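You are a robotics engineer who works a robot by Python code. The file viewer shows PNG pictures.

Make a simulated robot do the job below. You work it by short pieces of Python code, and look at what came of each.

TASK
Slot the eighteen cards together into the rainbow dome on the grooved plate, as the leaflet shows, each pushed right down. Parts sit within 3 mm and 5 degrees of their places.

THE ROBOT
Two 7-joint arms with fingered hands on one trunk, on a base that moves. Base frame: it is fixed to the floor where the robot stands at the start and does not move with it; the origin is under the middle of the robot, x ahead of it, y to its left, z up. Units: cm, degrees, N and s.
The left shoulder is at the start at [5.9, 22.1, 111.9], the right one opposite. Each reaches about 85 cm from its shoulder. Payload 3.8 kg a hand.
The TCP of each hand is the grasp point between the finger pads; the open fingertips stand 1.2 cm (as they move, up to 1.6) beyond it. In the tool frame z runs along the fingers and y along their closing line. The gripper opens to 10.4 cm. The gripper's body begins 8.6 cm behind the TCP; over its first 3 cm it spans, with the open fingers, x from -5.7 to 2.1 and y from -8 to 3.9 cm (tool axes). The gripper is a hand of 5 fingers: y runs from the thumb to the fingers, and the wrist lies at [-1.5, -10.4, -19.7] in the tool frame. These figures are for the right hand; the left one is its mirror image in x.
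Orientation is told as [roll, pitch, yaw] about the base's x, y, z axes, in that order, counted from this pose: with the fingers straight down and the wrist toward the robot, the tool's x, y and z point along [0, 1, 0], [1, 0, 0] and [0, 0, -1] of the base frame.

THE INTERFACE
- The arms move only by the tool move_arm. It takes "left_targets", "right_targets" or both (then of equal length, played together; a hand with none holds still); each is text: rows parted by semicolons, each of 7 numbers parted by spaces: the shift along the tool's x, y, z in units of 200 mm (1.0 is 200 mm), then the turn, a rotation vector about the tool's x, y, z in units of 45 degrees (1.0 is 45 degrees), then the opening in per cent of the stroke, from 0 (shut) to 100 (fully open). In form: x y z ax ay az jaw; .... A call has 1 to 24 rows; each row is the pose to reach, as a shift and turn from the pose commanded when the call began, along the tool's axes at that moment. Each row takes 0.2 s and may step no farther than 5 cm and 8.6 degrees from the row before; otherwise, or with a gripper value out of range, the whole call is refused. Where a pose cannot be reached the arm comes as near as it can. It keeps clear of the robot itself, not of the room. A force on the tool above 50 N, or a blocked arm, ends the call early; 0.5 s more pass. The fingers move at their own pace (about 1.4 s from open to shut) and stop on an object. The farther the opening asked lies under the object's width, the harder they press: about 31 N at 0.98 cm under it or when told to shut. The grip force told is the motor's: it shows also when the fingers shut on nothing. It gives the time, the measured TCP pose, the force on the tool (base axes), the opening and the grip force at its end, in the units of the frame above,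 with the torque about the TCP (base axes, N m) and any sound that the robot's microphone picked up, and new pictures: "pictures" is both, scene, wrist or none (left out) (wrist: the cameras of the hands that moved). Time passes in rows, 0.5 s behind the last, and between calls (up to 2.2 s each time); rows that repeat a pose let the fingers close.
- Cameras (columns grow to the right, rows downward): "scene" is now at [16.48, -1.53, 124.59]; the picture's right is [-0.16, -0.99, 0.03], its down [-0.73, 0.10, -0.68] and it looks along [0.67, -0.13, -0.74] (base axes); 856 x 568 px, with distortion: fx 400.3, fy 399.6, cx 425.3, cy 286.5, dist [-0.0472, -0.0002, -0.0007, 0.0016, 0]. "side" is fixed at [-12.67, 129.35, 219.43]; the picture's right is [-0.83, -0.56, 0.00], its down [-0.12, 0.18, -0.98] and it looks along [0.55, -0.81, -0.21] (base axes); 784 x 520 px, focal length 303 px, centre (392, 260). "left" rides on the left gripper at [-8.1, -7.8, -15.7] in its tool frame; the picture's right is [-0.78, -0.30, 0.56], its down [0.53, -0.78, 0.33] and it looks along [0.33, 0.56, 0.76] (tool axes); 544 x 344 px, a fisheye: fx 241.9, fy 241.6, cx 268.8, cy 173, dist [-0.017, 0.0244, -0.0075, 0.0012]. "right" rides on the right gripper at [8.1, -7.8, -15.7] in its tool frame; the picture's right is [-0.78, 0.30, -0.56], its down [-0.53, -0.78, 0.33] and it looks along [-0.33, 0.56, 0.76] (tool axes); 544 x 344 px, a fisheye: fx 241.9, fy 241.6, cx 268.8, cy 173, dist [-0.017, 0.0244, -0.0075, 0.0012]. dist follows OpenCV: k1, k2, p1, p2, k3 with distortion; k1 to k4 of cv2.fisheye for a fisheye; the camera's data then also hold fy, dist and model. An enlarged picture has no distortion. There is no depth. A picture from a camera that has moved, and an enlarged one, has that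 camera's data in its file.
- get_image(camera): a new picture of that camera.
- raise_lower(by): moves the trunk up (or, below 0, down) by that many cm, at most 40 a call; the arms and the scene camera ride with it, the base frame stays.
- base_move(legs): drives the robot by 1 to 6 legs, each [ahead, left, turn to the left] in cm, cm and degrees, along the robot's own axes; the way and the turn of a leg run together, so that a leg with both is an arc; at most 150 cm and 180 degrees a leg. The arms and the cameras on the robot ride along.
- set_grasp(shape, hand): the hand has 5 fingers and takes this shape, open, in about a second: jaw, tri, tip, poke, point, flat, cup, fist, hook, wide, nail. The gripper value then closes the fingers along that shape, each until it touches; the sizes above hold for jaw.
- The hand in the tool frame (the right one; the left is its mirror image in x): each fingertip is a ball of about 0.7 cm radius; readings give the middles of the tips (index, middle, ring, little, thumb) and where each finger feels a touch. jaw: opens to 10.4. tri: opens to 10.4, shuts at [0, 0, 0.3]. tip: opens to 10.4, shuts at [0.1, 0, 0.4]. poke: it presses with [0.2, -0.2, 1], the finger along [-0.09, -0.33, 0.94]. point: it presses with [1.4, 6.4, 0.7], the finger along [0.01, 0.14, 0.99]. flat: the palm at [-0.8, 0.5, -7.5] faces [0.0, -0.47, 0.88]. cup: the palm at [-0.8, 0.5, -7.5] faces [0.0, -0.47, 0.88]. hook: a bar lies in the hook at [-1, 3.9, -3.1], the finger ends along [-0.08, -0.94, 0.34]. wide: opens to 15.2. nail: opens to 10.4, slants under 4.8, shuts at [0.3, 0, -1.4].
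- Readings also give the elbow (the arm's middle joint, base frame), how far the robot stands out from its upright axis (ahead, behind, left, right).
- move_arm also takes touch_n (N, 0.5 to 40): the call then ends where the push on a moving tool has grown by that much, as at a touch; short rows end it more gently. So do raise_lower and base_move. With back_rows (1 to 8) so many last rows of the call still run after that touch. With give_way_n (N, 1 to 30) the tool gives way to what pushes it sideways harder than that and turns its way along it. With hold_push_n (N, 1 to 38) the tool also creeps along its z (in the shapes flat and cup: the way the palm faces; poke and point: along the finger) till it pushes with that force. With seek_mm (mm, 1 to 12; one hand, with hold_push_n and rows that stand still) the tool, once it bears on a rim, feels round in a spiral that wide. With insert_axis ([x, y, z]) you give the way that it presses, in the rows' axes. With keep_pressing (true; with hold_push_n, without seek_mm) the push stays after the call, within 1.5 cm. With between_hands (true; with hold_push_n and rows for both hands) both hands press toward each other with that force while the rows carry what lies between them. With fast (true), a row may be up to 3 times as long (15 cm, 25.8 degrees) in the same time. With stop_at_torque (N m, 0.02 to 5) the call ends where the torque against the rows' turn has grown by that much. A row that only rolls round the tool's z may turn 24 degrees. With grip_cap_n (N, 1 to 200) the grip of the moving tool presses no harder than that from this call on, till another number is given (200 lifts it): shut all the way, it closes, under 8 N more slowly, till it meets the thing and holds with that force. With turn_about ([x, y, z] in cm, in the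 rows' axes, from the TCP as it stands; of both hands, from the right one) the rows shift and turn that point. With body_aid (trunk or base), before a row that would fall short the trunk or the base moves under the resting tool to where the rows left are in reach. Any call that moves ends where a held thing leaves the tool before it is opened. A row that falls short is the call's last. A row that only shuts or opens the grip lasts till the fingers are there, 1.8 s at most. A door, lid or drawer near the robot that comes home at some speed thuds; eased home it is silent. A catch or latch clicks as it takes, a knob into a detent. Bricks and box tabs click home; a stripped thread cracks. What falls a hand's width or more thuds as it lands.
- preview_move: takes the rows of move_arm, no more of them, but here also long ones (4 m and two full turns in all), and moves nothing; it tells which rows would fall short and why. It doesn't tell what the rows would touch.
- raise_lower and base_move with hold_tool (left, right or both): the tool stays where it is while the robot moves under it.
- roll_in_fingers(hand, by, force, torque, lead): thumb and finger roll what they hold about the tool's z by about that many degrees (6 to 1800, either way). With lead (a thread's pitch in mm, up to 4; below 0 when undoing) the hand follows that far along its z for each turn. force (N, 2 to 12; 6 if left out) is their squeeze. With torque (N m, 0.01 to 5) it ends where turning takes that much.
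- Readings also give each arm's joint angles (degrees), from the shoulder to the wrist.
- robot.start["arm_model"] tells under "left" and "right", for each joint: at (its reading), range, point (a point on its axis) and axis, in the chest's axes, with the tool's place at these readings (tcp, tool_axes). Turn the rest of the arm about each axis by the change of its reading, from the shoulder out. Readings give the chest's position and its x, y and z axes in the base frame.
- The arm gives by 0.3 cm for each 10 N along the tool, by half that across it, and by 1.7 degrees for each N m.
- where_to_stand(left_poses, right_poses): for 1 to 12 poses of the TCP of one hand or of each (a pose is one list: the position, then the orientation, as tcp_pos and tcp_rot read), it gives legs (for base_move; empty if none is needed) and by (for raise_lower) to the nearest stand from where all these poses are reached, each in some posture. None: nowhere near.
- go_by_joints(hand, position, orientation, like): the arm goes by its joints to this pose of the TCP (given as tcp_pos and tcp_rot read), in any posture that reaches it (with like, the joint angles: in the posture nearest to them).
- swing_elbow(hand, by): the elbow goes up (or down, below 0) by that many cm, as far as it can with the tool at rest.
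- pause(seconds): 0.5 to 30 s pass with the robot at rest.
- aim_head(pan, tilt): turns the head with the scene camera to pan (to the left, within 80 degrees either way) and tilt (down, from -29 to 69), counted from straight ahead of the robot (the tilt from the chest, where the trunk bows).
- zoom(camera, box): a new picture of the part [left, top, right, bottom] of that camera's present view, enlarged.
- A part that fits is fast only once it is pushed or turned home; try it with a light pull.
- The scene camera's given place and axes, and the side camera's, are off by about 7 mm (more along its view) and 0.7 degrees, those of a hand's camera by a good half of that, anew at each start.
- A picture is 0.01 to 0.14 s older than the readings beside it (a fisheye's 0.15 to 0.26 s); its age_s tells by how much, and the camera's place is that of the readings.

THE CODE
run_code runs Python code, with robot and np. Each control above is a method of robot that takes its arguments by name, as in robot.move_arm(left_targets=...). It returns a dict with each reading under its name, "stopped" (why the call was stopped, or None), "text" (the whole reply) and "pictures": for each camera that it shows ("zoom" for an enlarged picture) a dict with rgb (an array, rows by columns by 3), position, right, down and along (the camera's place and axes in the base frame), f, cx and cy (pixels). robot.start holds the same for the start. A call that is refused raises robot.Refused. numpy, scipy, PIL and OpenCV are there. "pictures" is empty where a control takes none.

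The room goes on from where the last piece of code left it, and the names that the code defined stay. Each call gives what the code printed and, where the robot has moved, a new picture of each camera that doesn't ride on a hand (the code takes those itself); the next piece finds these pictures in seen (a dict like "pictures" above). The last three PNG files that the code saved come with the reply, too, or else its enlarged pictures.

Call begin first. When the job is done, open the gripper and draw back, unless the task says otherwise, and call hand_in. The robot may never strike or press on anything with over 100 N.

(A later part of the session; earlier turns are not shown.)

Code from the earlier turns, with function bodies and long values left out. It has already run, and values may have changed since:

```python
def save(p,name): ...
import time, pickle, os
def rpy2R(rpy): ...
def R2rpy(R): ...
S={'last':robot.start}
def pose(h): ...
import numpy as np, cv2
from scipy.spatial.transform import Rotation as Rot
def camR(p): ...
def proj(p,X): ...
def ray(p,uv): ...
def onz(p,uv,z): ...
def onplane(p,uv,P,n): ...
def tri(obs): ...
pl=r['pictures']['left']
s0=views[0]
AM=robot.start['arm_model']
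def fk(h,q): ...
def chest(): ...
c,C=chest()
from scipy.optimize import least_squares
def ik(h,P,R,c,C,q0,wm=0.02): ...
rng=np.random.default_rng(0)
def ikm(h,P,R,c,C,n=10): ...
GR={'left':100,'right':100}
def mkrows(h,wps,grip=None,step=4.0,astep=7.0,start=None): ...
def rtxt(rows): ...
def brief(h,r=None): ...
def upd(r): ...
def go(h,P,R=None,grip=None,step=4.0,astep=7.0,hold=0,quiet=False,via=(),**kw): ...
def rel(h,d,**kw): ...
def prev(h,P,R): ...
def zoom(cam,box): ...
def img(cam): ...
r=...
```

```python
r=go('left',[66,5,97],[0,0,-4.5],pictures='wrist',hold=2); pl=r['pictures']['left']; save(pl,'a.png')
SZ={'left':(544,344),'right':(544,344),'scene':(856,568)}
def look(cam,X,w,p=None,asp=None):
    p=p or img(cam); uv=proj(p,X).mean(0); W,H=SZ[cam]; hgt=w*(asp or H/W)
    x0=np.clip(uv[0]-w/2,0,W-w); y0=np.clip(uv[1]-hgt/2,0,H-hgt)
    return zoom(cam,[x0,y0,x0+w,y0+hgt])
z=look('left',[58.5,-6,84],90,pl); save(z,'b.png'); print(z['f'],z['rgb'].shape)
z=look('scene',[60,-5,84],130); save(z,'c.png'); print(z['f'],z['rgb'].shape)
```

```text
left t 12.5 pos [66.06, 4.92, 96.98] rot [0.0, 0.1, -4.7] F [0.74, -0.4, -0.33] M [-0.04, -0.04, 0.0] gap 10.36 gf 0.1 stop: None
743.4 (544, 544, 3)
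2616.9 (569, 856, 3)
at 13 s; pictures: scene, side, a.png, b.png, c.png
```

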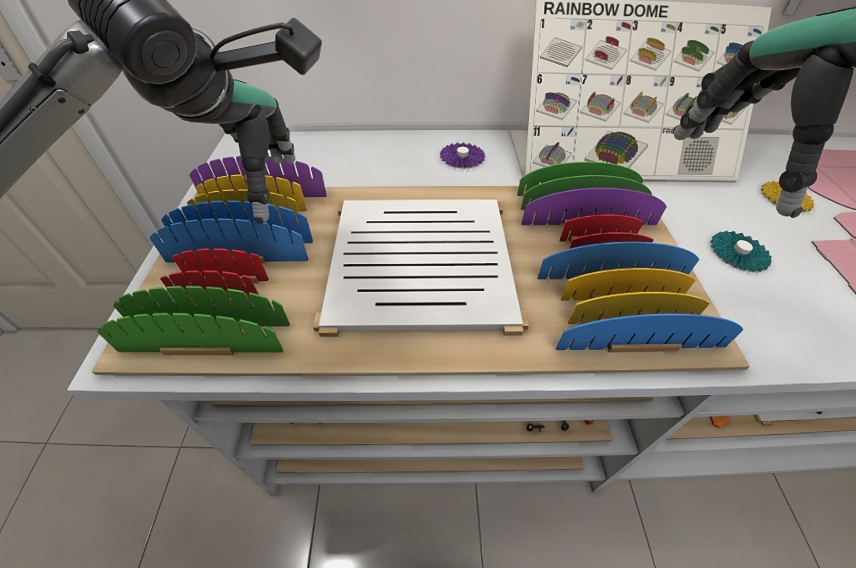

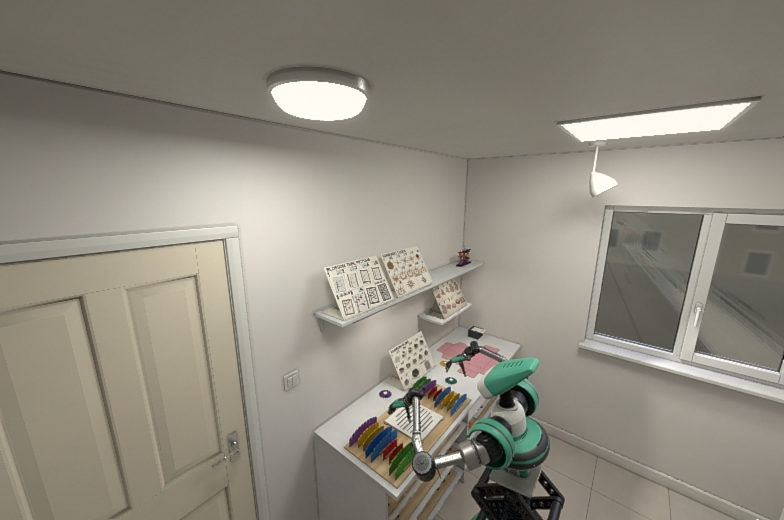

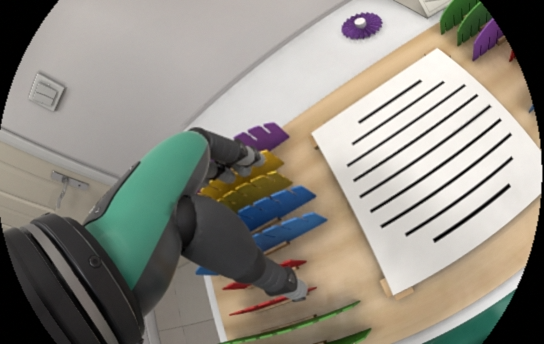

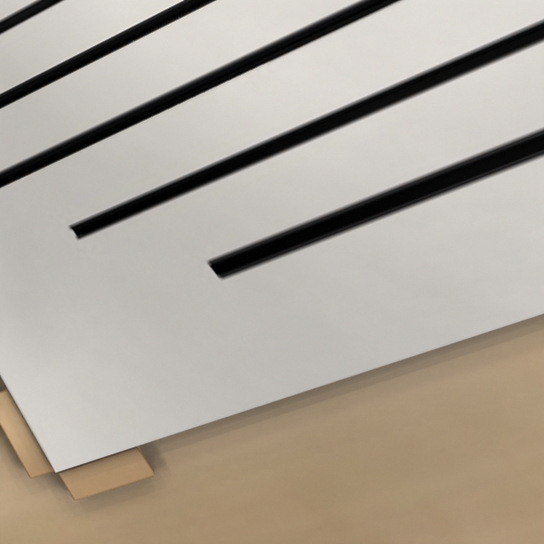

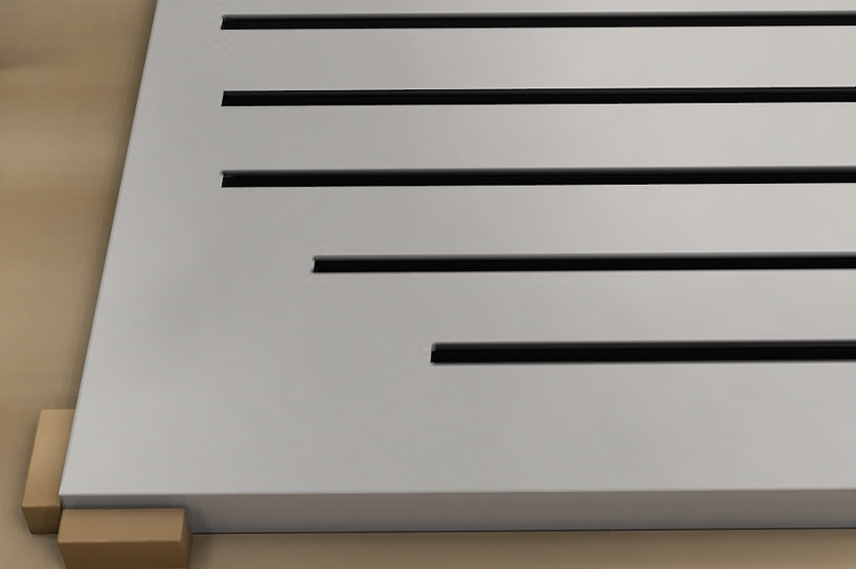

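```python
PL=dict(c=np.array([67.6,-11.5,84.0]),yaw=-4.5,a=13.3,b=12.9)
def plate2w(uvw,PL=None):
    PL=PL or globals()['PL']
    return np.atleast_2d(uvw)@Rot.from_euler('z',PL['yaw'],degrees=True).as_matrix().T+PL['c']
def w2plate(X):
    return (np.atleast_2d(X)-PL['c'])@Rot.from_euler('z',PL['yaw'],degrees=True).as_matrix()
CAL=[]
def grab(cam):
    p=img(cam); d={'cam':cam,'full':p,'z':[],'read':{k:v for k,v in S['last'].items() if k not in('pictures','text')}}
    W,H=SZ[cam]
    uv=proj(p,plate2w([[sx*13.3,sy*12.9,0] for sx in(-1,1) for sy in(-1,1)]))
    if cam=='scene':
        lo=uv.min(0)-15; hi=uv.max(0)+15
        d['z'].append(zoom(cam,[max(lo[0],0),max(lo[1],0),min(hi[0],W),min(hi[1],H)]))
    else:
        for sx in(-1,1):
            for sy in(-1,1):
                X=plate2w([[sx*9.5,sy*9,0]]); u=proj(p,X)[0]
                if 20<u[0]<W-20 and 10<u[1]<H-10: d['z'].append(look(cam,X,110,p,asp=1))
    CAL.append(d); return d
def montage(ims,cols,name,scale=1):
    ims=[i['rgb'] if isinstance(i,dict) else i for i in ims]
    h=max(i.shape[0] for i in ims); w=max(i.shape[1] for i in ims); rows=(len(ims)+cols-1)//cols
    M=np.zeros((rows*h,cols*w,3),np.uint8)
    for k,i in enumerate(ims): M[k//cols*h:k//cols*h+i.shape[0],k%cols*w:k%cols*w+i.shape[1]]=i
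    if scale!=1: M=cv2.resize(M,None,fx=scale,fy=scale,interpolation=cv2.INTER_AREA)
    save(M,name)
t0=time.time()
grab('left'); grab('scene'); grab('right')
for P,rpy in [([62,2,104],[0,0,-4.5]),([58,-2,98],[0,-18,-10]),([66,2,100],[0,0,-45]),([66,-2,98],[-15,-10,-50]),([72,-6,100],[0,0,-90]),([70,0,106],[0,-15,-75]),([66,8,100],[-20,0,-20])]:
    go('left',P,rpy,hold=3); upd(robot.pause(seconds=0.5)); grab('left'); print(S['last']['left_joint angles'])
print(time.time()-t0)
montage([d['full'] for d in CAL if d['cam']!='scene'],3,'a.png')
montage(CAL[0]['z'],2,'b.png')
```

```text
left t 13.8 pos [61.94, 2.12, 104.13] rot [0.0, -0.1, -4.4] F [-0.54, -0.07, 0.19] M [0.0, 0.0, 0.03] gap 10.36 gf 0.1 stop: None
[80.4, 40.3, -46.7, 113.1, 52.5, -103.6, 51.9]
left t 15.6 pos [58.15, -2.04, 97.7] rot [-0.2, -18.2, -9.6] F [0.0, -0.13, -0.13] M [0.02, -0.01, 0.0] gap 10.36 gf 0.1 stop: None
[66.5, 47.2, -53.8, 134.5, 28.9, -89.7, 62.4]
left t 18.0 pos [65.96, 1.97, 100.21] rot [0.2, 0.3, -45.3] F [0.17, 0.02, 0.17] M [0.0, -0.04, -0.03] gap 10.36 gf 0.1 stop: None
[78.1, 43.9, -48.1, 98.4, 73.9, -80.9, 4.0]
left t 19.8 pos [65.9, -2.04, 98.19] rot [-15.0, -10.3, -49.9] F [-0.1, 0.1, 0.32] M [-0.03, 0.0, 0.01] gap 10.36 gf 0.0 stop: None
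[68.4, 41.8, -41.8, 93.4, 86.2, -70.0, -4.3]
left t 22.6 pos [71.96, -6.13, 99.9] rot [-0.2, 0.2, -89.9] F [0.36, 0.15, 0.04] M [0.01, -0.03, 0.0] gap 10.36 gf 0.1 stop: None
[92.2, 13.8, -50.1, 45.4, 88.5, -91.1, -56.5]
left t 24.6 pos [70.22, 0.1, 105.95] rot [0.1, -15.2, -75.0] F [-0.73, 0.06, 0.06] M [0.0, 0.0, 0.02] gap 10.36 gf 0.0 stop: None
[81.9, 34.0, -39.6, 73.7, 95.6, -81.8, -38.5]
left t 27.6 pos [65.92, 7.84, 100.25] rot [-19.7, 0.2, -20.1] F [-0.24, 0.18, -0.22] M [0.0, 0.0, -0.03] gap 10.36 gf 0.1 stop: None
[70.0, 56.0, -41.0, 100.6, 80.5, -74.4, 25.9]
52.596959352493286
at 28 s; pictures: scene, side, a.png, b.png
```

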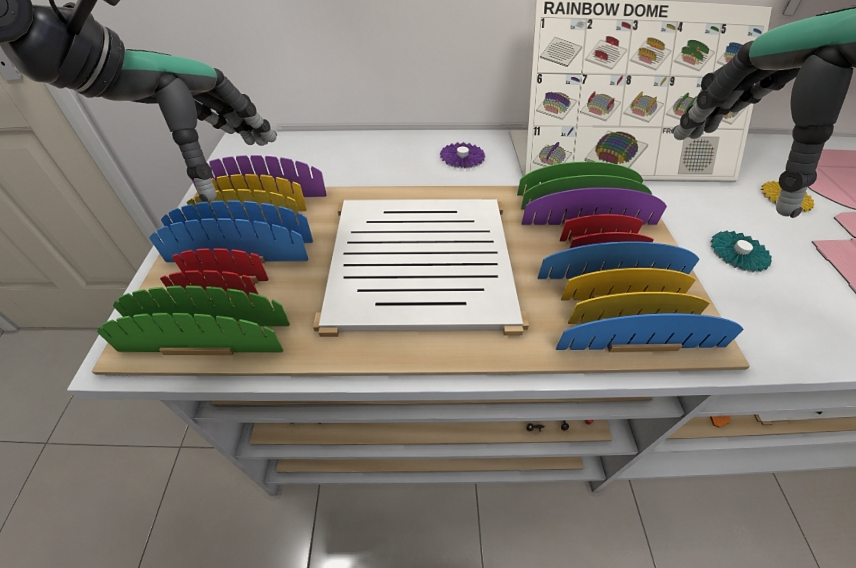

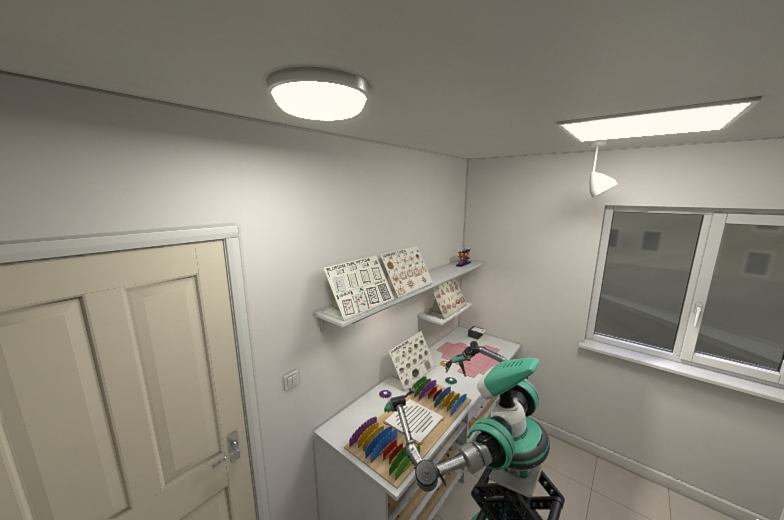

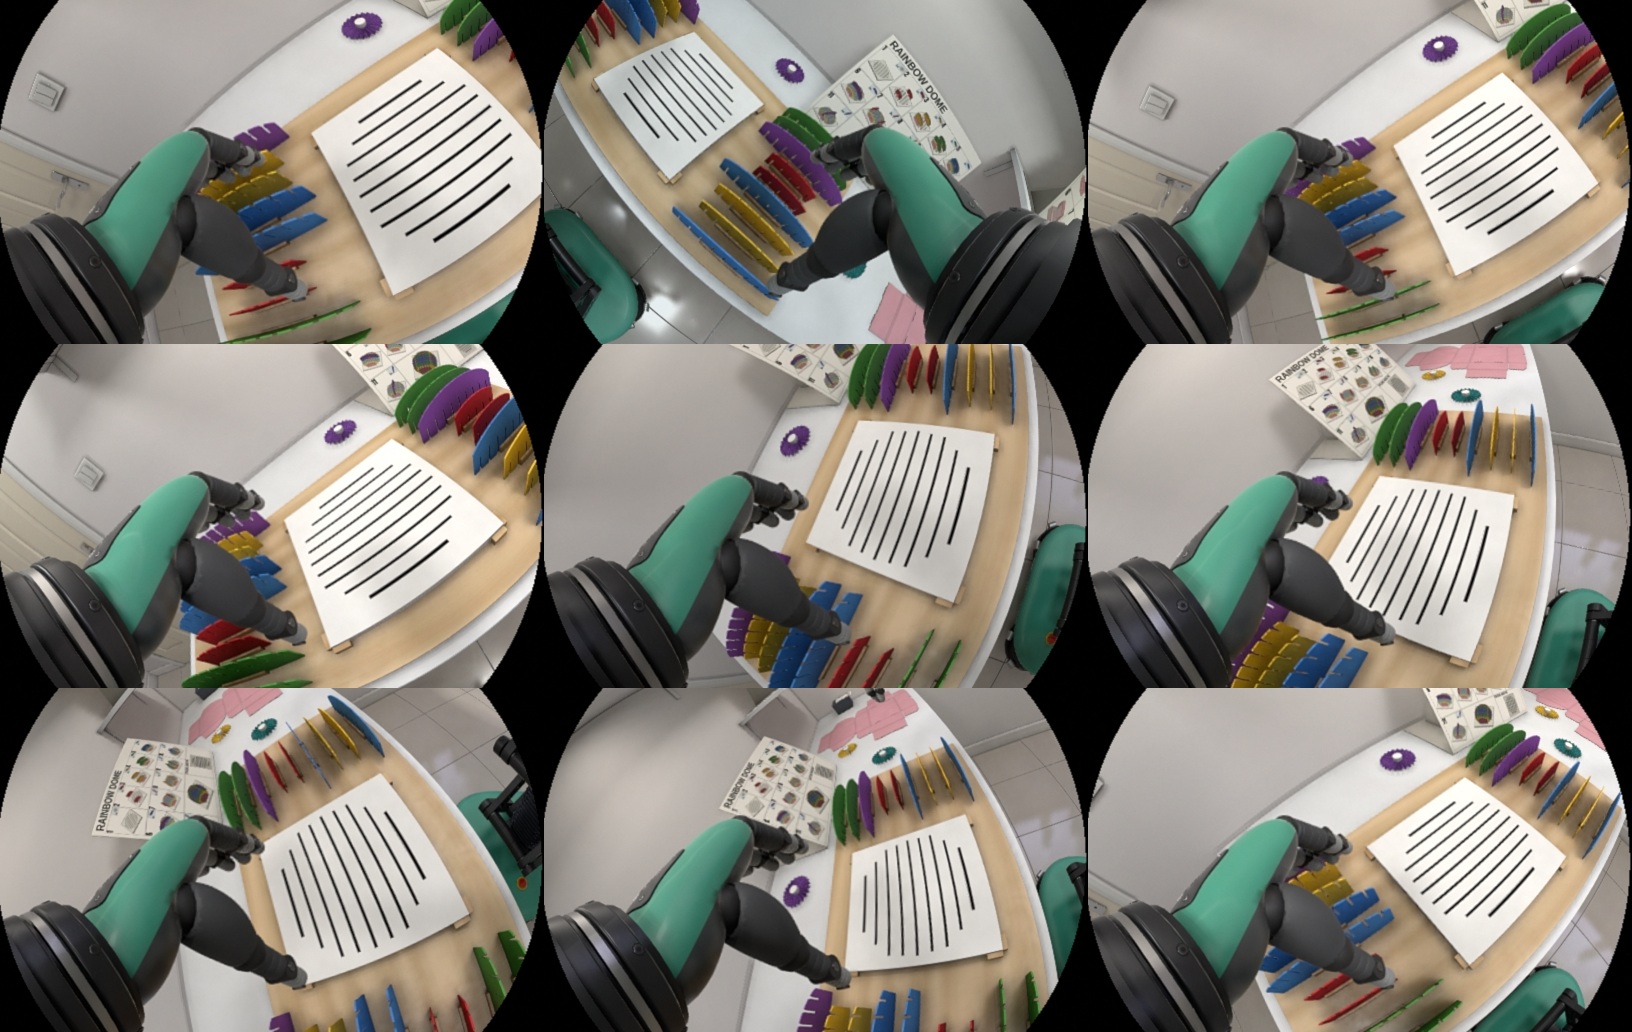

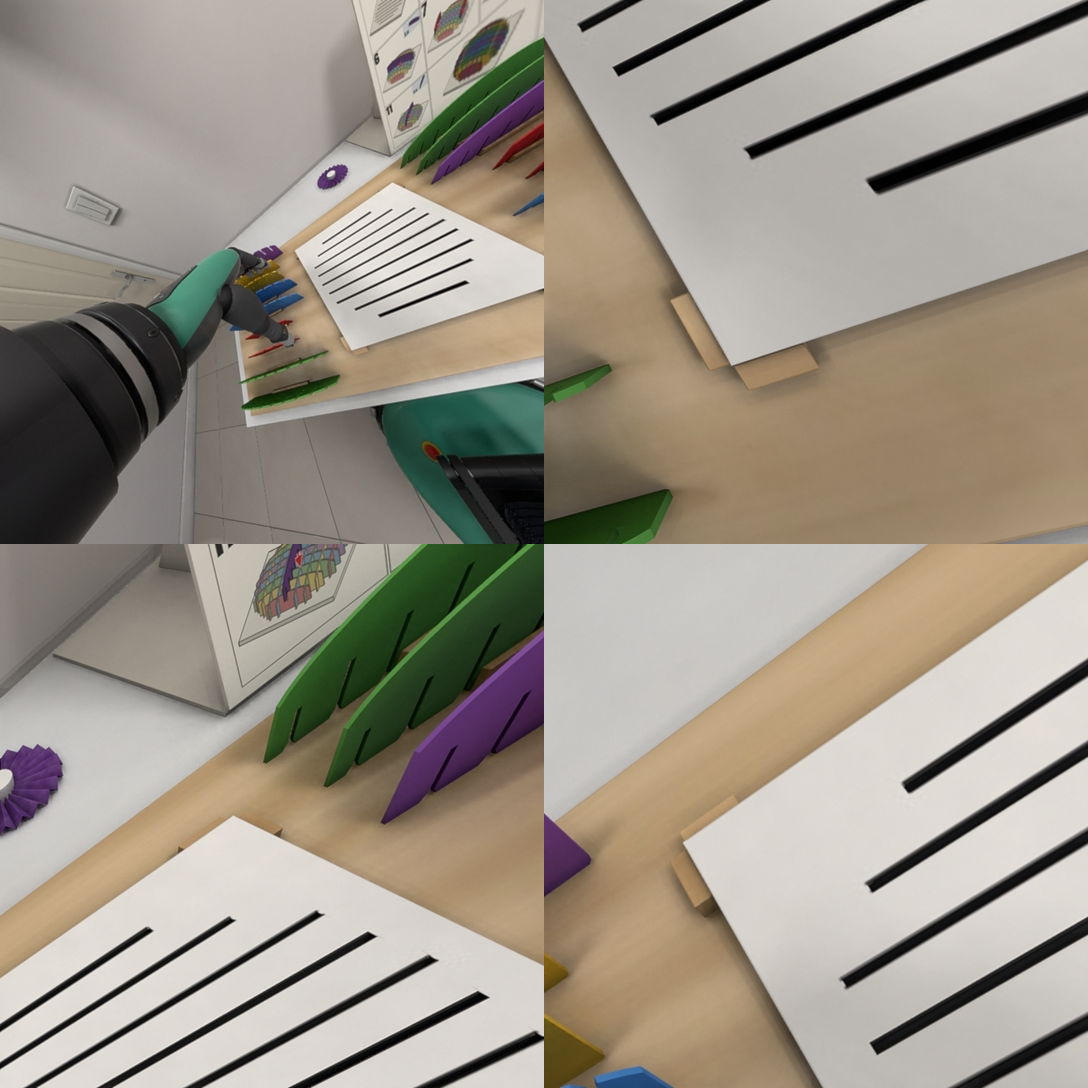

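```python
go('left',[62,16,103],[0,0,-4.5])
for P,rpy in [([62,-28,100],[0,0,0]),([56,-22,98],[0,-18,5]),([64,-25,100],[0,0,40]),([64,-21,98],[15,-10,45]),([70,-17,100],[0,0,85]),([68,-23,106],[0,-15,70]),([60,-10,98],[0,0,85]),([63,-31,100],[20,0,15])]:
    go('right',P,rpy,hold=3); upd(robot.pause(seconds=0.5)); grab('right'); print(S['last']['right_joint angles'])
go('right',[58,-40,103],[0,0,-4.5],hold=2)
for pan,tilt in [(0,38),(20,35),(-20,45),(0,30)]:
    upd(robot.aim_head(pan=pan,tilt=tilt)); upd(robot.pause(seconds=0.5)); grab('scene')
montage([d['full'] for d in CAL if d['cam']=='right'],3,'a.png')
save(CAL[-1]['z'][0],'b.png')
pickle.dump(CAL,open('cal.pkl','wb'))
```

```text
left t 29.5 pos [61.83, 16.06, 102.84] rot [-0.6, -0.1, -4.1] F [0.2, -0.4, -0.2] M [0.01, 0.01, -0.01] gap 10.36 gf 0.2 stop: None
right t 31.3 pos [61.72, -27.93, 100.33] rot [0.1, 0.3, 0.3] F [0.38, -0.14, 0.01] M [0.02, 0.01, 0.03] gap 10.4 gf 0.0 stop: None
[76.9, 45.5, -48.5, 110.6, 54.0, -93.2, 44.7]
right t 33.0 pos [56.08, -22.0, 97.78] rot [0.1, -18.1, 4.9] F [-0.56, 0.27, 0.19] M [0.01, 0.0, 0.02] gap 10.4 gf 0.0 stop: None
[65.5, 52.8, -52.8, 136.4, 32.9, -83.4, 59.8]
right t 35.4 pos [64.15, -24.89, 99.94] rot [0.1, -0.2, 39.9] F [0.28, -0.28, -0.15] M [-0.02, 0.01, 0.02] gap 10.4 gf 0.0 stop: None
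[79.0, 42.7, -49.7, 96.3, 75.8, -79.3, 0.5]
right t 37.2 pos [63.93, -21.04, 98.06] rot [14.8, -9.9, 44.8] F [0.18, 0.52, 0.27] M [0.0, -0.01, 0.03] gap 10.4 gf 0.0 stop: None
[71.0, 41.4, -45.3, 92.2, 89.5, -69.7, -7.2]
right t 40.2 pos [69.92, -16.92, 99.86] rot [-0.1, -0.1, 85.4] F [0.0, -0.01, -0.12] M [-0.01, -0.01, -0.04] gap 10.4 gf 0.1 stop: None
[92.2, 13.6, -52.3, 48.2, 91.5, -91.2, -57.2]
right t 42.1 pos [68.05, -23.03, 106.07] rot [0.0, -14.8, 70.0] F [-0.13, 0.08, 0.05] M [0.0, 0.01, 0.03] gap 10.4 gf 0.0 stop: None
[84.5, 32.0, -42.5, 71.2, 98.1, -82.5, -40.8]
right t 44.3 pos [59.82, -9.92, 97.99] rot [0.0, -0.2, 84.6] F [0.04, 0.37, -0.52] M [0.03, -0.01, -0.01] gap 10.4 gf 0.0 stop: None
[81.8, 22.7, -55.0, 85.4, 90.4, -83.9, -32.6]
right t 47.7 pos [63.3, -31.02, 100.09] rot [19.8, 0.0, 15.3] F [0.26, -0.01, -0.09] M [-0.01, -0.03, -0.02] gap 10.4 gf 0.0 stop: None
[72.5, 54.3, -43.6, 97.8, 83.0, -74.0, 21.4]
right t 49.8 pos [57.83, -39.57, 102.97] rot [0.0, -0.1, -4.8] F [-0.18, -0.24, 0.67] M [-0.02, 0.0, 0.0] gap 10.4 gf 0.2 stop: None
at 57 s; pictures: scene, side, a.png, b.png
```

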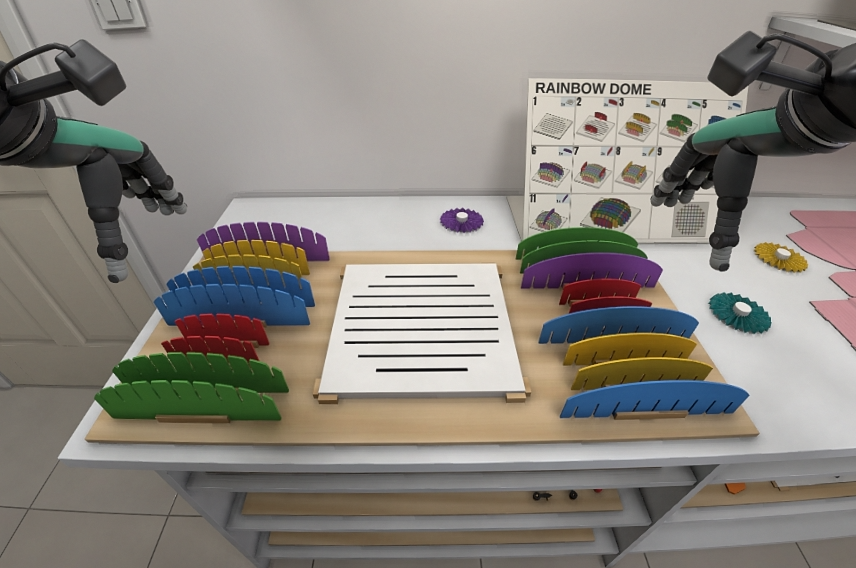

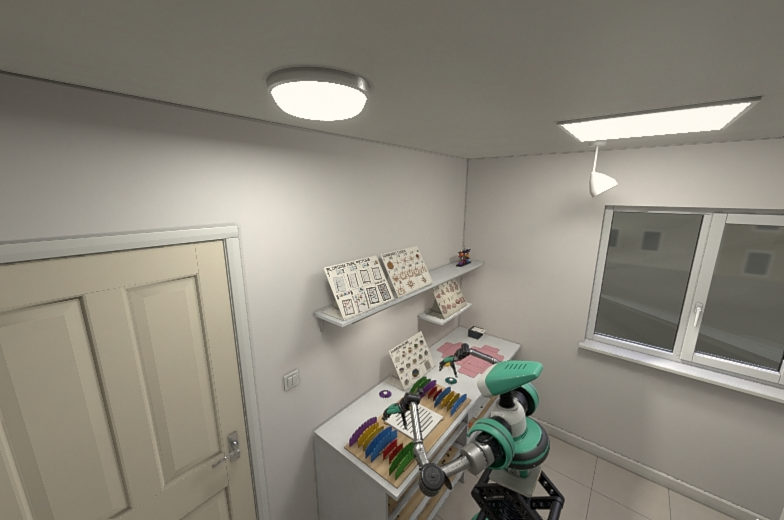

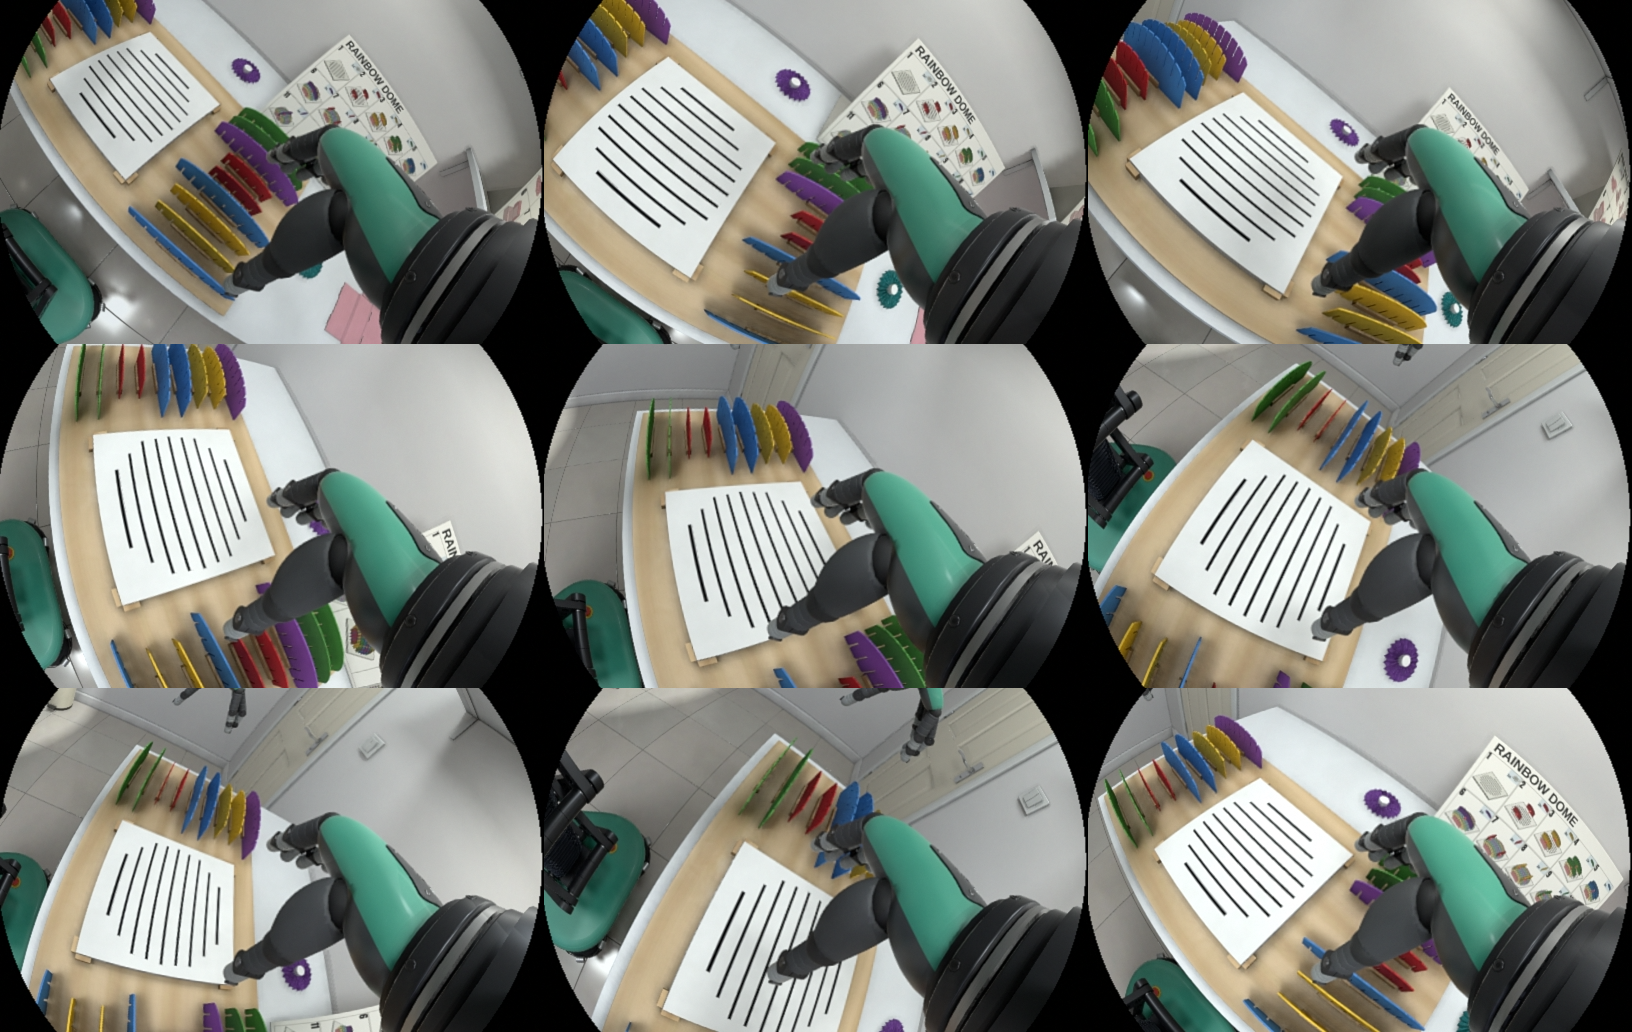

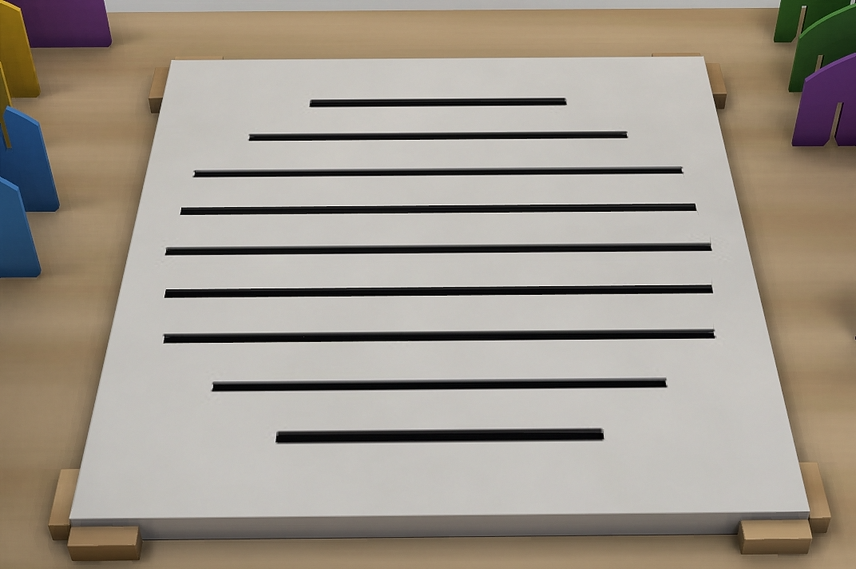

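```python
from scipy import ndimage as ndi
OFF={c:np.zeros(6) for c in SZ}
def corr(p,cam,off=None):
    o=OFF[cam] if off is None else off
    R=camR(p); q=dict(p); q['position']=np.array(p['position'])+R@o[:3]
    R2=R@Rot.from_rotvec(np.radians(o[3:6])).as_matrix(); q['right'],q['down'],q['along']=R2.T; q['cam']=cam
    return q
def samp(im,uv):
    uv=np.asarray(uv,float)
    if im.ndim==2: return ndi.map_coordinates(im.astype(float),[uv[...,1],uv[...,0]],order=1,cval=np.nan)
    return np.stack([ndi.map_coordinates(im[...,k].astype(float),[uv[...,1],uv[...,0]],order=1,cval=np.nan) for k in range(3)],-1)
def rect(p,us,vs,z=0):
    U,V=np.meshgrid(us,vs,indexing='ij'); X=plate2w(np.c_[U.ravel(),V.ravel(),np.full(U.size,z)])
    return samp(p['rgb'],proj(p,X)).reshape(len(us),len(vs),3)
obs=[]
us=np.arange(-12,12,0.05); vs=np.arange(-12.6,12.6,0.05)
for k,d in enumerate(CAL):
    p=d['z'][0] if d['cam']=='scene' else d['full']
    T=np.nan_to_num(rect(p,us,vs),nan=200).max(2); lab,n=ndi.label(T<120); bl=[]
    for i in range(1,n+1):
        iu,iv=np.nonzero(lab==i)
        if np.ptp(iv)*0.05>9 and len(iu)/np.ptp(iv)*0.05<0.9 and iv.min()>0 and iv.max()<len(vs)-1:
            a=np.polyfit(vs[iv],us[iu],1); v0=vs[iv.min()]; v1=vs[iv.max()]
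            bl.append((np.polyval(a,0),[np.polyval(a,v0),v0,0],[np.polyval(a,v1),v1,0]))
    bl.sort(key=lambda b:b[0])
    print(k,d['cam'],len(bl),np.array([b[0] for b in bl]).round(1),np.array([b[2][1]-b[1][1] for b in bl]).round(1))
    if len(bl)==9:
        obs.append((k,p,proj(p,plate2w([b[1] for b in bl]+[b[2] for b in bl]))))
def unpack(x):
    return {'left':x[0:6],'right':x[6:12],'scene':x[12:18]}, dict(c=x[18:21],yaw=x[21]), x[22], x[23:28]
def res(x):
    off,P,pit,L=unpack(x); Ls=L[[0,1,2,3,4,3,2,1,0]]/2; u=(np.arange(9)-4)*pit
    X=plate2w(np.r_[np.c_[u,-Ls,0*u],np.c_[u,Ls,0*u]],P); out=[]
    for k,p,uv in obs:
        q=corr(p,CAL[k]['cam'],off[CAL[k]['cam']]); dist=np.linalg.norm(X-q['position'],axis=1)[:,None]
        out.append(((proj(q,X)-uv)/p['f']*dist).ravel())
    return np.r_[np.concatenate(out),x[:18]*0.1]
x0=np.r_[np.zeros(18),PL['c'],PL['yaw'],2.25,12,17,21,21,22]
s=least_squares(res,x0,loss='soft_l1',f_scale=0.1); print(unpack(s.x), np.std(s.fun))
OFF,P_,pit,GL=unpack(s.x); PL.update(P_)
```

```text
0 left 9 [-10.   -7.7  -5.3  -3.   -0.7   1.6   3.9   6.3   8.6] [11.5 16.5 20.8 21.4 21.9 21.3 20.8 16.5 11.5]
1 scene 9 [-9.9 -7.5 -5.  -2.6 -0.2  2.3  4.7  7.2  9.7] [12.  17.2 21.6 22.2 22.8 22.2 21.7 17.3 12.1]
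2 right 9 [-10.5  -8.2  -5.9  -3.6  -1.3   1.    3.3   5.6   7.9] [11.5 16.5 20.7 21.2 21.7 21.2 20.5 16.3 11.2]
3 left 9 [-10.   -7.7  -5.4  -3.   -0.7   1.6   3.9   6.3   8.7] [11.5 16.6 20.8 21.3 21.9 21.4 20.8 16.5 11.4]
4 left 6 [-10.5  -8.2  -5.9  -3.6  -1.3   1.1] [11.4 16.4 20.6 21.1 21.7 21. ]
5 left 9 [-10.   -7.7  -5.3  -3.   -0.6   1.7   4.    6.4   8.8] [11.6 16.6 20.9 21.4 22.1 21.4 20.9 16.6 11.5]
6 left 8 [-10.   -7.7  -5.3  -3.    1.6   3.9   6.3   8.7] [11.5 16.6 20.8 21.3 21.3 20.6 16.4 11.4]
7 left 9 [-9.6 -7.3 -4.9 -2.6 -0.3  2.1  4.4  6.8  9.1] [11.6 16.7 21.  21.6 22.1 21.5 21.  16.7 11.6]
8 left 9 [-9.9 -7.6 -5.2 -2.9 -0.6  1.8  4.1  6.4  8.8] [11.5 16.6 20.9 21.5 22.  21.4 20.7 16.5 11.4]
9 left 9 [-9.8 -7.5 -5.1 -2.8 -0.5  1.9  4.2  6.6  8.9] [11.5 16.5 20.7 21.3 21.9 21.2 20.7 16.2 11.3]
10 right 9 [-10.   -7.8  -5.5  -3.2  -0.9   1.4   3.6   6.    8.2] [11.4 16.3 20.5 21.  21.6 21.  20.5 16.3 11.3]
11 right 8 [-10.8  -8.6  -6.3  -4.   -1.8   0.5   2.7   7.3] [11.2 16.1 20.2 20.7 21.3 20.6 10.9  9.7]
12 right 9 [-10.4  -8.1  -5.8  -3.5  -1.2   1.    3.3   5.6   7.9] [11.3 16.3 20.5 21.  21.6 21.1 20.5 16.2 11.2]
13 right 4 [-10.5  -8.2  -5.9  -3.6] [11.4 16.4 20.6 20.9]
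14 right 9 [-10.3  -8.1  -5.8  -3.5  -1.2   1.    3.3   5.6   7.8] [11.3 16.3 20.4 20.9 21.5 20.9 20.4 16.2 11.3]
15 right 9 [-10.5  -8.2  -5.9  -3.6  -1.4   0.9   3.2   5.5   7.8] [11.3 16.3 20.6 21.1 21.6 21.1 20.4 16.2 11.3]
16 right 3 [-10.7  -8.5  -6.2] [11.3 16.2 20.4]
17 right 9 [-10.1  -7.8  -5.5  -3.2  -0.9   1.4   3.7   6.    8.3] [11.4 16.4 20.6 21.1 21.6 21.1 20.5 16.1 11.3]
18 scene 9 [-9.9 -7.5 -5.  -2.6 -0.2  2.3  4.7  7.2  9.7] [11.9 17.2 21.6 22.2 22.8 22.2 21.7 17.3 12. ]
19 scene 9 [-9.8 -7.4 -5.  -2.5 -0.1  2.3  4.7  7.2  9.7] [11.9 17.1 21.5 22.1 22.7 22.1 21.7 17.2 12. ]
20 scene 9 [-9.9 -7.5 -5.1 -2.6 -0.2  2.3  4.7  7.2  9.7] [12.  17.2 21.6 22.2 22.8 22.2 21.7 17.3 12. ]
21 scene 9 [-10.   -7.6  -5.1  -2.7  -0.3   2.2   4.6   7.    9.5] [11.9 17.1 21.5 22.1 22.7 22.2 21.6 17.3 12. ]
({'left': array([ 0.08, -0.03,  0.33, -0.15,  0.23, -0.02]), 'right': array([ 0.65,  0.27, -0.1 , -0.13,  0.18, -0.06]), 'scene': array([ 0.  ,  0.06,  0.8 , -0.95,  0.72,  0.72])}, {'c': array([ 67.32, -12.43,  82.52]), 'yaw': np.float64(-4.844345018544473)}, np.float64(2.4111890170245025), array([11.93, 17.16, 21.6 , 22.16, 22.77])) 0.06195261837489635
at 57 s; pictures: none, as the robot has not moved
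```

```python
p=corr(CAL[21]['z'][0],'scene')
print(w2plate(onz(p,[(172,60),(704,57),(809,512),(70,519)],PL['c'][2])))
cs=w2plate(onz(p,[(172,60),(704,57),(809,512),(70,519)],PL['c'][2]))
PL['a']=np.abs(cs[:,0]).mean(); PL['b']=np.abs(cs[:,1]).mean()
def edge_find(p,X,N,rng_=0.25,n=51,sign=-1,chan=None,minc=12):
    """X: points (m,3), N: unit dirs (m,3). strongest step (sign=-1: darker along N). returns uv, ok, offset"""
    t=np.linspace(-rng_,rng_,n); P=X[:,None]+N[:,None]*t[None,:,None]
    uv=proj(p,P.reshape(-1,3)).reshape(len(X),n,2)
    im=p['rgb'].astype(float); g=im.mean(2) if chan is None else chan(im)
    v=samp(g,uv); ok=~np.isnan(v).any(1); v=np.nan_to_num(v)
    dv=sign*ndi.gaussian_filter1d(v,1.5,axis=1,order=1); i=np.clip(dv.argmax(1),1,n-2); m=np.arange(len(X))
    a,b,c_=dv[m,i-1],dv[m,i],dv[m,i+1]; fr=np.clip(0.5*(a-c_)/(a-2*b+c_-1e-9),-1,1)
    tt=t[i]+fr*(t[1]-t[0]); ok&=(i>2)&(i<n-3)&(b*6>minc)
    return proj(p,X+N*tt[:,None]),ok,tt
def collect(rg):
    E=[]
    for k,d in enumerate(CAL):
        for z in d['z']:
            if z['f']<400: continue
            q=corr(z,d['cam']); cam=w2plate(q['position'])[0]
            for ax in (0,1):
                for sg in (-1,1):
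                    half=[PL['a'],PL['b']]; s_=np.linspace(-10.5,10.5,22)
                    U=np.zeros((22,3)); U[:,ax]=sg*half[ax]; U[:,1-ax]=s_
                    N=np.zeros((22,3)); N[:,ax]=sg; Nw=plate2w(N)-PL['c']
                    uv,ok,tt=edge_find(q,plate2w(U),Nw,rg)
                    ins=samp(z['rgb'].min(2),proj(q,plate2w(U-N*0.35))); ok&=np.nan_to_num(ins)>120
                    if ok.sum()>=3: E.append((k,z,ax,sg,uv[ok]))
    return E
def unpack2(x): return {'left':x[0:6],'right':x[6:12],'scene':x[12:18]}, dict(c=x[18:21],yaw=x[21],a=x[22],b=x[23]), x[24:].reshape(-1,6)
def res2(x,E,detail=False):
    off,P,nz=unpack2(x); Rz=Rot.from_euler('z',P['yaw'],degrees=True).as_matrix(); out=[]
    for k,z,ax,sg,dirs in E:
        o=off[CAL[k]['cam']]+nz[k]; R=camR(z); pos=z['position']+R@o[:3]; d=dirs@(R@Rot.from_rotvec(np.radians(o[3:])).as_matrix()).T
        X=pos+d*((P['c'][2]-pos[2])/d[:,2])[:,None]; U=(X-P['c'])@Rz
        out.append((U[:,ax]*sg-[P['a'],P['b']][ax])/0.03/np.sqrt(len(d)/3))
    if detail: return out
    return np.r_[np.concatenate(out),(nz/np.array([.03,.03,.03,.05,.05,.05])).ravel(),x[:18]/0.5]
x=np.r_[OFF['left'],OFF['right'],OFF['scene'],PL['c'],PL['yaw'],PL['a'],PL['b'],np.zeros(6*len(CAL))]
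for rg in (0.35,0.2):
    E=collect(rg); E=[(k,z,ax,sg,ray(z,uv)@camR(z)) for k,z,ax,sg,uv in E]
    s=least_squares(res2,x,args=(E,),loss='soft_l1',max_nfev=15); x=s.x
    OFF,P_,nz=unpack2(x); PL.update(P_); print(OFF,PL,len(E),np.median(np.abs(s.fun)))
    cov=np.linalg.inv(s.jac.T@s.jac); print(np.sqrt(np.diag(cov))[:24])
print(nz)
```

```text
[[ 13.05  12.93   0.  ]
 [ 12.95 -13.02   0.  ]
 [-13.06 -12.92   0.  ]
 [-13.03  12.91   0.  ]]
{'left': array([ 0.  , -0.04,  0.35, -0.1 ,  0.24, -0.07]), 'right': array([ 0.54,  0.07, -0.  , -0.19,  0.1 , -0.03]), 'scene': array([-0.09, -0.24,  0.65, -1.2 ,  0.76,  0.64])} {'c': array([ 67.28, -12.38,  82.62]), 'yaw': np.float64(-4.830189678512624), 'a': np.float64(12.987088314153251), 'b': np.float64(12.986371461353801)} 147 0.09323478531314995
[0.06 0.05 0.07 0.07 0.07 0.07 0.06 0.05 0.06 0.06 0.06 0.07 0.07 0.07 0.08 0.04 0.07 0.07 0.03 0.03 0.07 0.09 0.02 0.02]
{'left': array([ 0.01, -0.04,  0.35, -0.1 ,  0.22, -0.07]), 'right': array([ 0.54,  0.07, -0.  , -0.18,  0.1 , -0.03]), 'scene': array([-0.08, -0.24,  0.65, -1.2 ,  0.75,  0.64])} {'c': array([ 67.28, -12.38,  82.62]), 'yaw': np.float64(-4.823076056865638), 'a': np.float64(12.9883338219731), 'b': np.float64(12.986894032908333)} 148 0.10830279716956251
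[0.06 0.05 0.07 0.07 0.07 0.07 0.06 0.05 0.06 0.06 0.06 0.07 0.07 0.06 0.08 0.04 0.07 0.07 0.03 0.03 0.07 0.09 0.02 0.02]
[[ 0.02 -0.01  0.04  0.01  0.    0.03]
 [ 0.   -0.01  0.01 -0.01 -0.    0.  ]
 [-0.04 -0.02  0.02 -0.01 -0.06 -0.  ]
 [-0.02 -0.   -0.04  0.01 -0.02 -0.04]
 [ 0.01 -0.02 -0.04  0.02  0.07 -0.06]
 [ 0.04 -0.01  0.05 -0.    0.04 -0.  ]
 [-0.04  0.02  0.02 -0.04 -0.05 -0.  ]
 [ 0.05  0.    0.04  0.01  0.1   0.03]
 [-0.03 -0.01 -0.01  0.03 -0.08 -0.01]
 [-0.02  0.07 -0.06 -0.06 -0.03  0.03]
 [ 0.01  0.02 -0.02 -0.01  0.   -0.03]
 [ 0.04 -0.01  0.01  0.01  0.06  0.04]
 [-0.04  0.04 -0.02 -0.12 -0.06 -0.  ]
 [-0.02 -0.    0.03 -0.   -0.03  0.03]
 [ 0.06  0.02 -0.02 -0.01  0.05 -0.02]
 [ 0.02  0.01  0.03  0.01  0.04 -0.05]
 [-0.   -0.04 -0.03  0.06 -0.02  0.02]
 [-0.01 -0.01 -0.01  0.02  0.02  0.01]
 [ 0.    0.   -0.01  0.    0.    0.  ]
 [-0.    0.02 -0.01 -0.02  0.    0.  ]
 [ 0.   -0.01  0.    0.02  0.    0.  ]
 [ 0.   -0.    0.    0.01 -0.   -0.  ]]
at 57 s; pictures: none, as the robot has not moved
```

```python
NZ=nz.copy()
def calz(k,j): return corr(CAL[k]['z'][j],CAL[k]['cam'],OFF[CAL[k]['cam']]+NZ[k])
# groove profiles
us=np.arange(-11,11,0.01)
for k in (0,7,14,16,21):
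    for j in range(len(CAL[k]['z'])):
        q=calz(k,j)
        if q['f']<400: continue
        for v0 in (-4.5,4.5):
            T=rect(q,us,np.linspace(v0-1,v0+1,9)).mean((1,2)); out=[]
            for g in range(-4,5):
                m=np.abs(us-g*2.4)<0.7; t=T[m]
                if np.isnan(t).any(): continue
                bg=(t[0]+t[-1])/2; dk=us[m][t<bg*0.85]
                if len(dk) and bg>100: out.append('%d:[%.2f %.2f]'%(g,dk[0]-g*2.4,dk[-1]-g*2.4))
            if out: print(k,j,v0,'cam u %.1f'%w2plate(q['position'])[0,0],' '.join(out))
def pimg(cam): return corr(img(cam),cam)
def lookp(cam,U,w,p=None,asp=None):
    p=p or pimg(cam); W,H=SZ[cam]; uv=proj(p,plate2w(U)).mean(0); hgt=w*(asp or H/W)
    x0=np.clip(uv[0]-w/2,0,W-w); y0=np.clip(uv[1]-hgt/2,0,H-hgt)
    return corr(zoom(cam,[x0,y0,x0+w,y0+hgt]),cam)
YAW=PL['yaw']
def gop(h,U,rpy=None,**kw):
    return go(h,plate2w(U)[0],None if rpy is None else Rot.from_euler('z',YAW,degrees=True).as_matrix()@rpy2R(rpy),**kw)
def ppose(h):
    P,R=pose(h); return w2plate(P)[0], R2rpy(Rot.from_euler('z',-YAW,degrees=True).as_matrix()@R)
gop('right',[2,4,12],[10,-15,50],hold=3); upd(robot.pause(seconds=0.5))
p=pimg('right'); save(p,'a.png')
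zA=lookp('right',[-7,27,1],130,p,asp=1); zB=lookp('right',[7,27,1],130,p,asp=1); montage([zA,zB],2,'b.png')
```

```text
0 1 4.5 cam u -10.3 -4:[-0.32 0.29] -3:[-0.28 0.23] -2:[-0.24 0.27]
0 2 -4.5 cam u -10.3 0:[-0.25 0.25] 1:[-0.25 0.25] 2:[-0.27 0.24] 3:[-0.24 0.28] 4:[-0.28 0.33]
0 3 4.5 cam u -10.3 2:[-0.29 0.22] 3:[-0.26 0.26] 4:[-0.30 0.31]
7 0 -4.5 cam u -4.4 -4:[-0.30 0.31] -3:[-0.26 0.25] -2:[-0.23 0.28] -1:[-0.24 0.26] 0:[-0.25 0.26]
7 1 4.5 cam u -4.4 -4:[-0.31 0.30] -3:[-0.27 0.24] -2:[-0.23 0.28]
7 2 -4.5 cam u -4.4 1:[-0.24 0.26] 2:[-0.26 0.24] 3:[-0.24 0.28] 4:[-0.29 0.32]
7 3 4.5 cam u -4.4 2:[-0.28 0.23] 3:[-0.25 0.27] 4:[-0.29 0.32]
14 0 -4.5 cam u -4.9 -4:[-0.32 0.28] -3:[-0.29 0.22] -2:[-0.26 0.25]
14 1 4.5 cam u -4.9 -4:[-0.30 0.31] -3:[-0.26 0.24] -2:[-0.22 0.28]
14 2 -4.5 cam u -4.9 1:[-0.26 0.23] 2:[-0.29 0.22] 3:[-0.26 0.26] 4:[-0.31 0.30]
14 3 4.5 cam u -4.9 2:[-0.28 0.22] 3:[-0.25 0.26] 4:[-0.30 0.31]
16 0 -4.5 cam u -15.5 -4:[-0.31 0.30] -3:[-0.27 0.24] -2:[-0.24 0.27] -1:[-0.26 0.24]
16 1 4.5 cam u -15.5 -4:[-0.30 0.31] -3:[-0.26 0.25] -2:[-0.23 0.28]
16 2 4.5 cam u -15.5 1:[-0.22 0.70]
21 0 -4.5 cam u -41.8 -4:[-0.29 0.31] -3:[-0.25 0.25] -2:[-0.22 0.29] -1:[-0.23 0.27] 0:[-0.24 0.27] 1:[-0.23 0.27] 2:[-0.26 0.25] 3:[-0.24 0.28] 4:[-0.28 0.32]
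21 0 4.5 cam u -41.8 -4:[-0.29 0.31] -3:[-0.25 0.25] -2:[-0.22 0.29] -1:[-0.24 0.27] 0:[-0.24 0.27] 1:[-0.24 0.27] 2:[-0.26 0.24] 3:[-0.25 0.29] 4:[-0.28 0.33]
right t 59.6 pos [69.85, -8.6, 94.91] rot [10.3, -15.1, 45.4] F [0.09, 0.31, 0.18] M [-0.01, 0.03, -0.02] gap 10.4 gf 0.0 stop: None
at 60 s; pictures: scene, side, a.png, b.png
```

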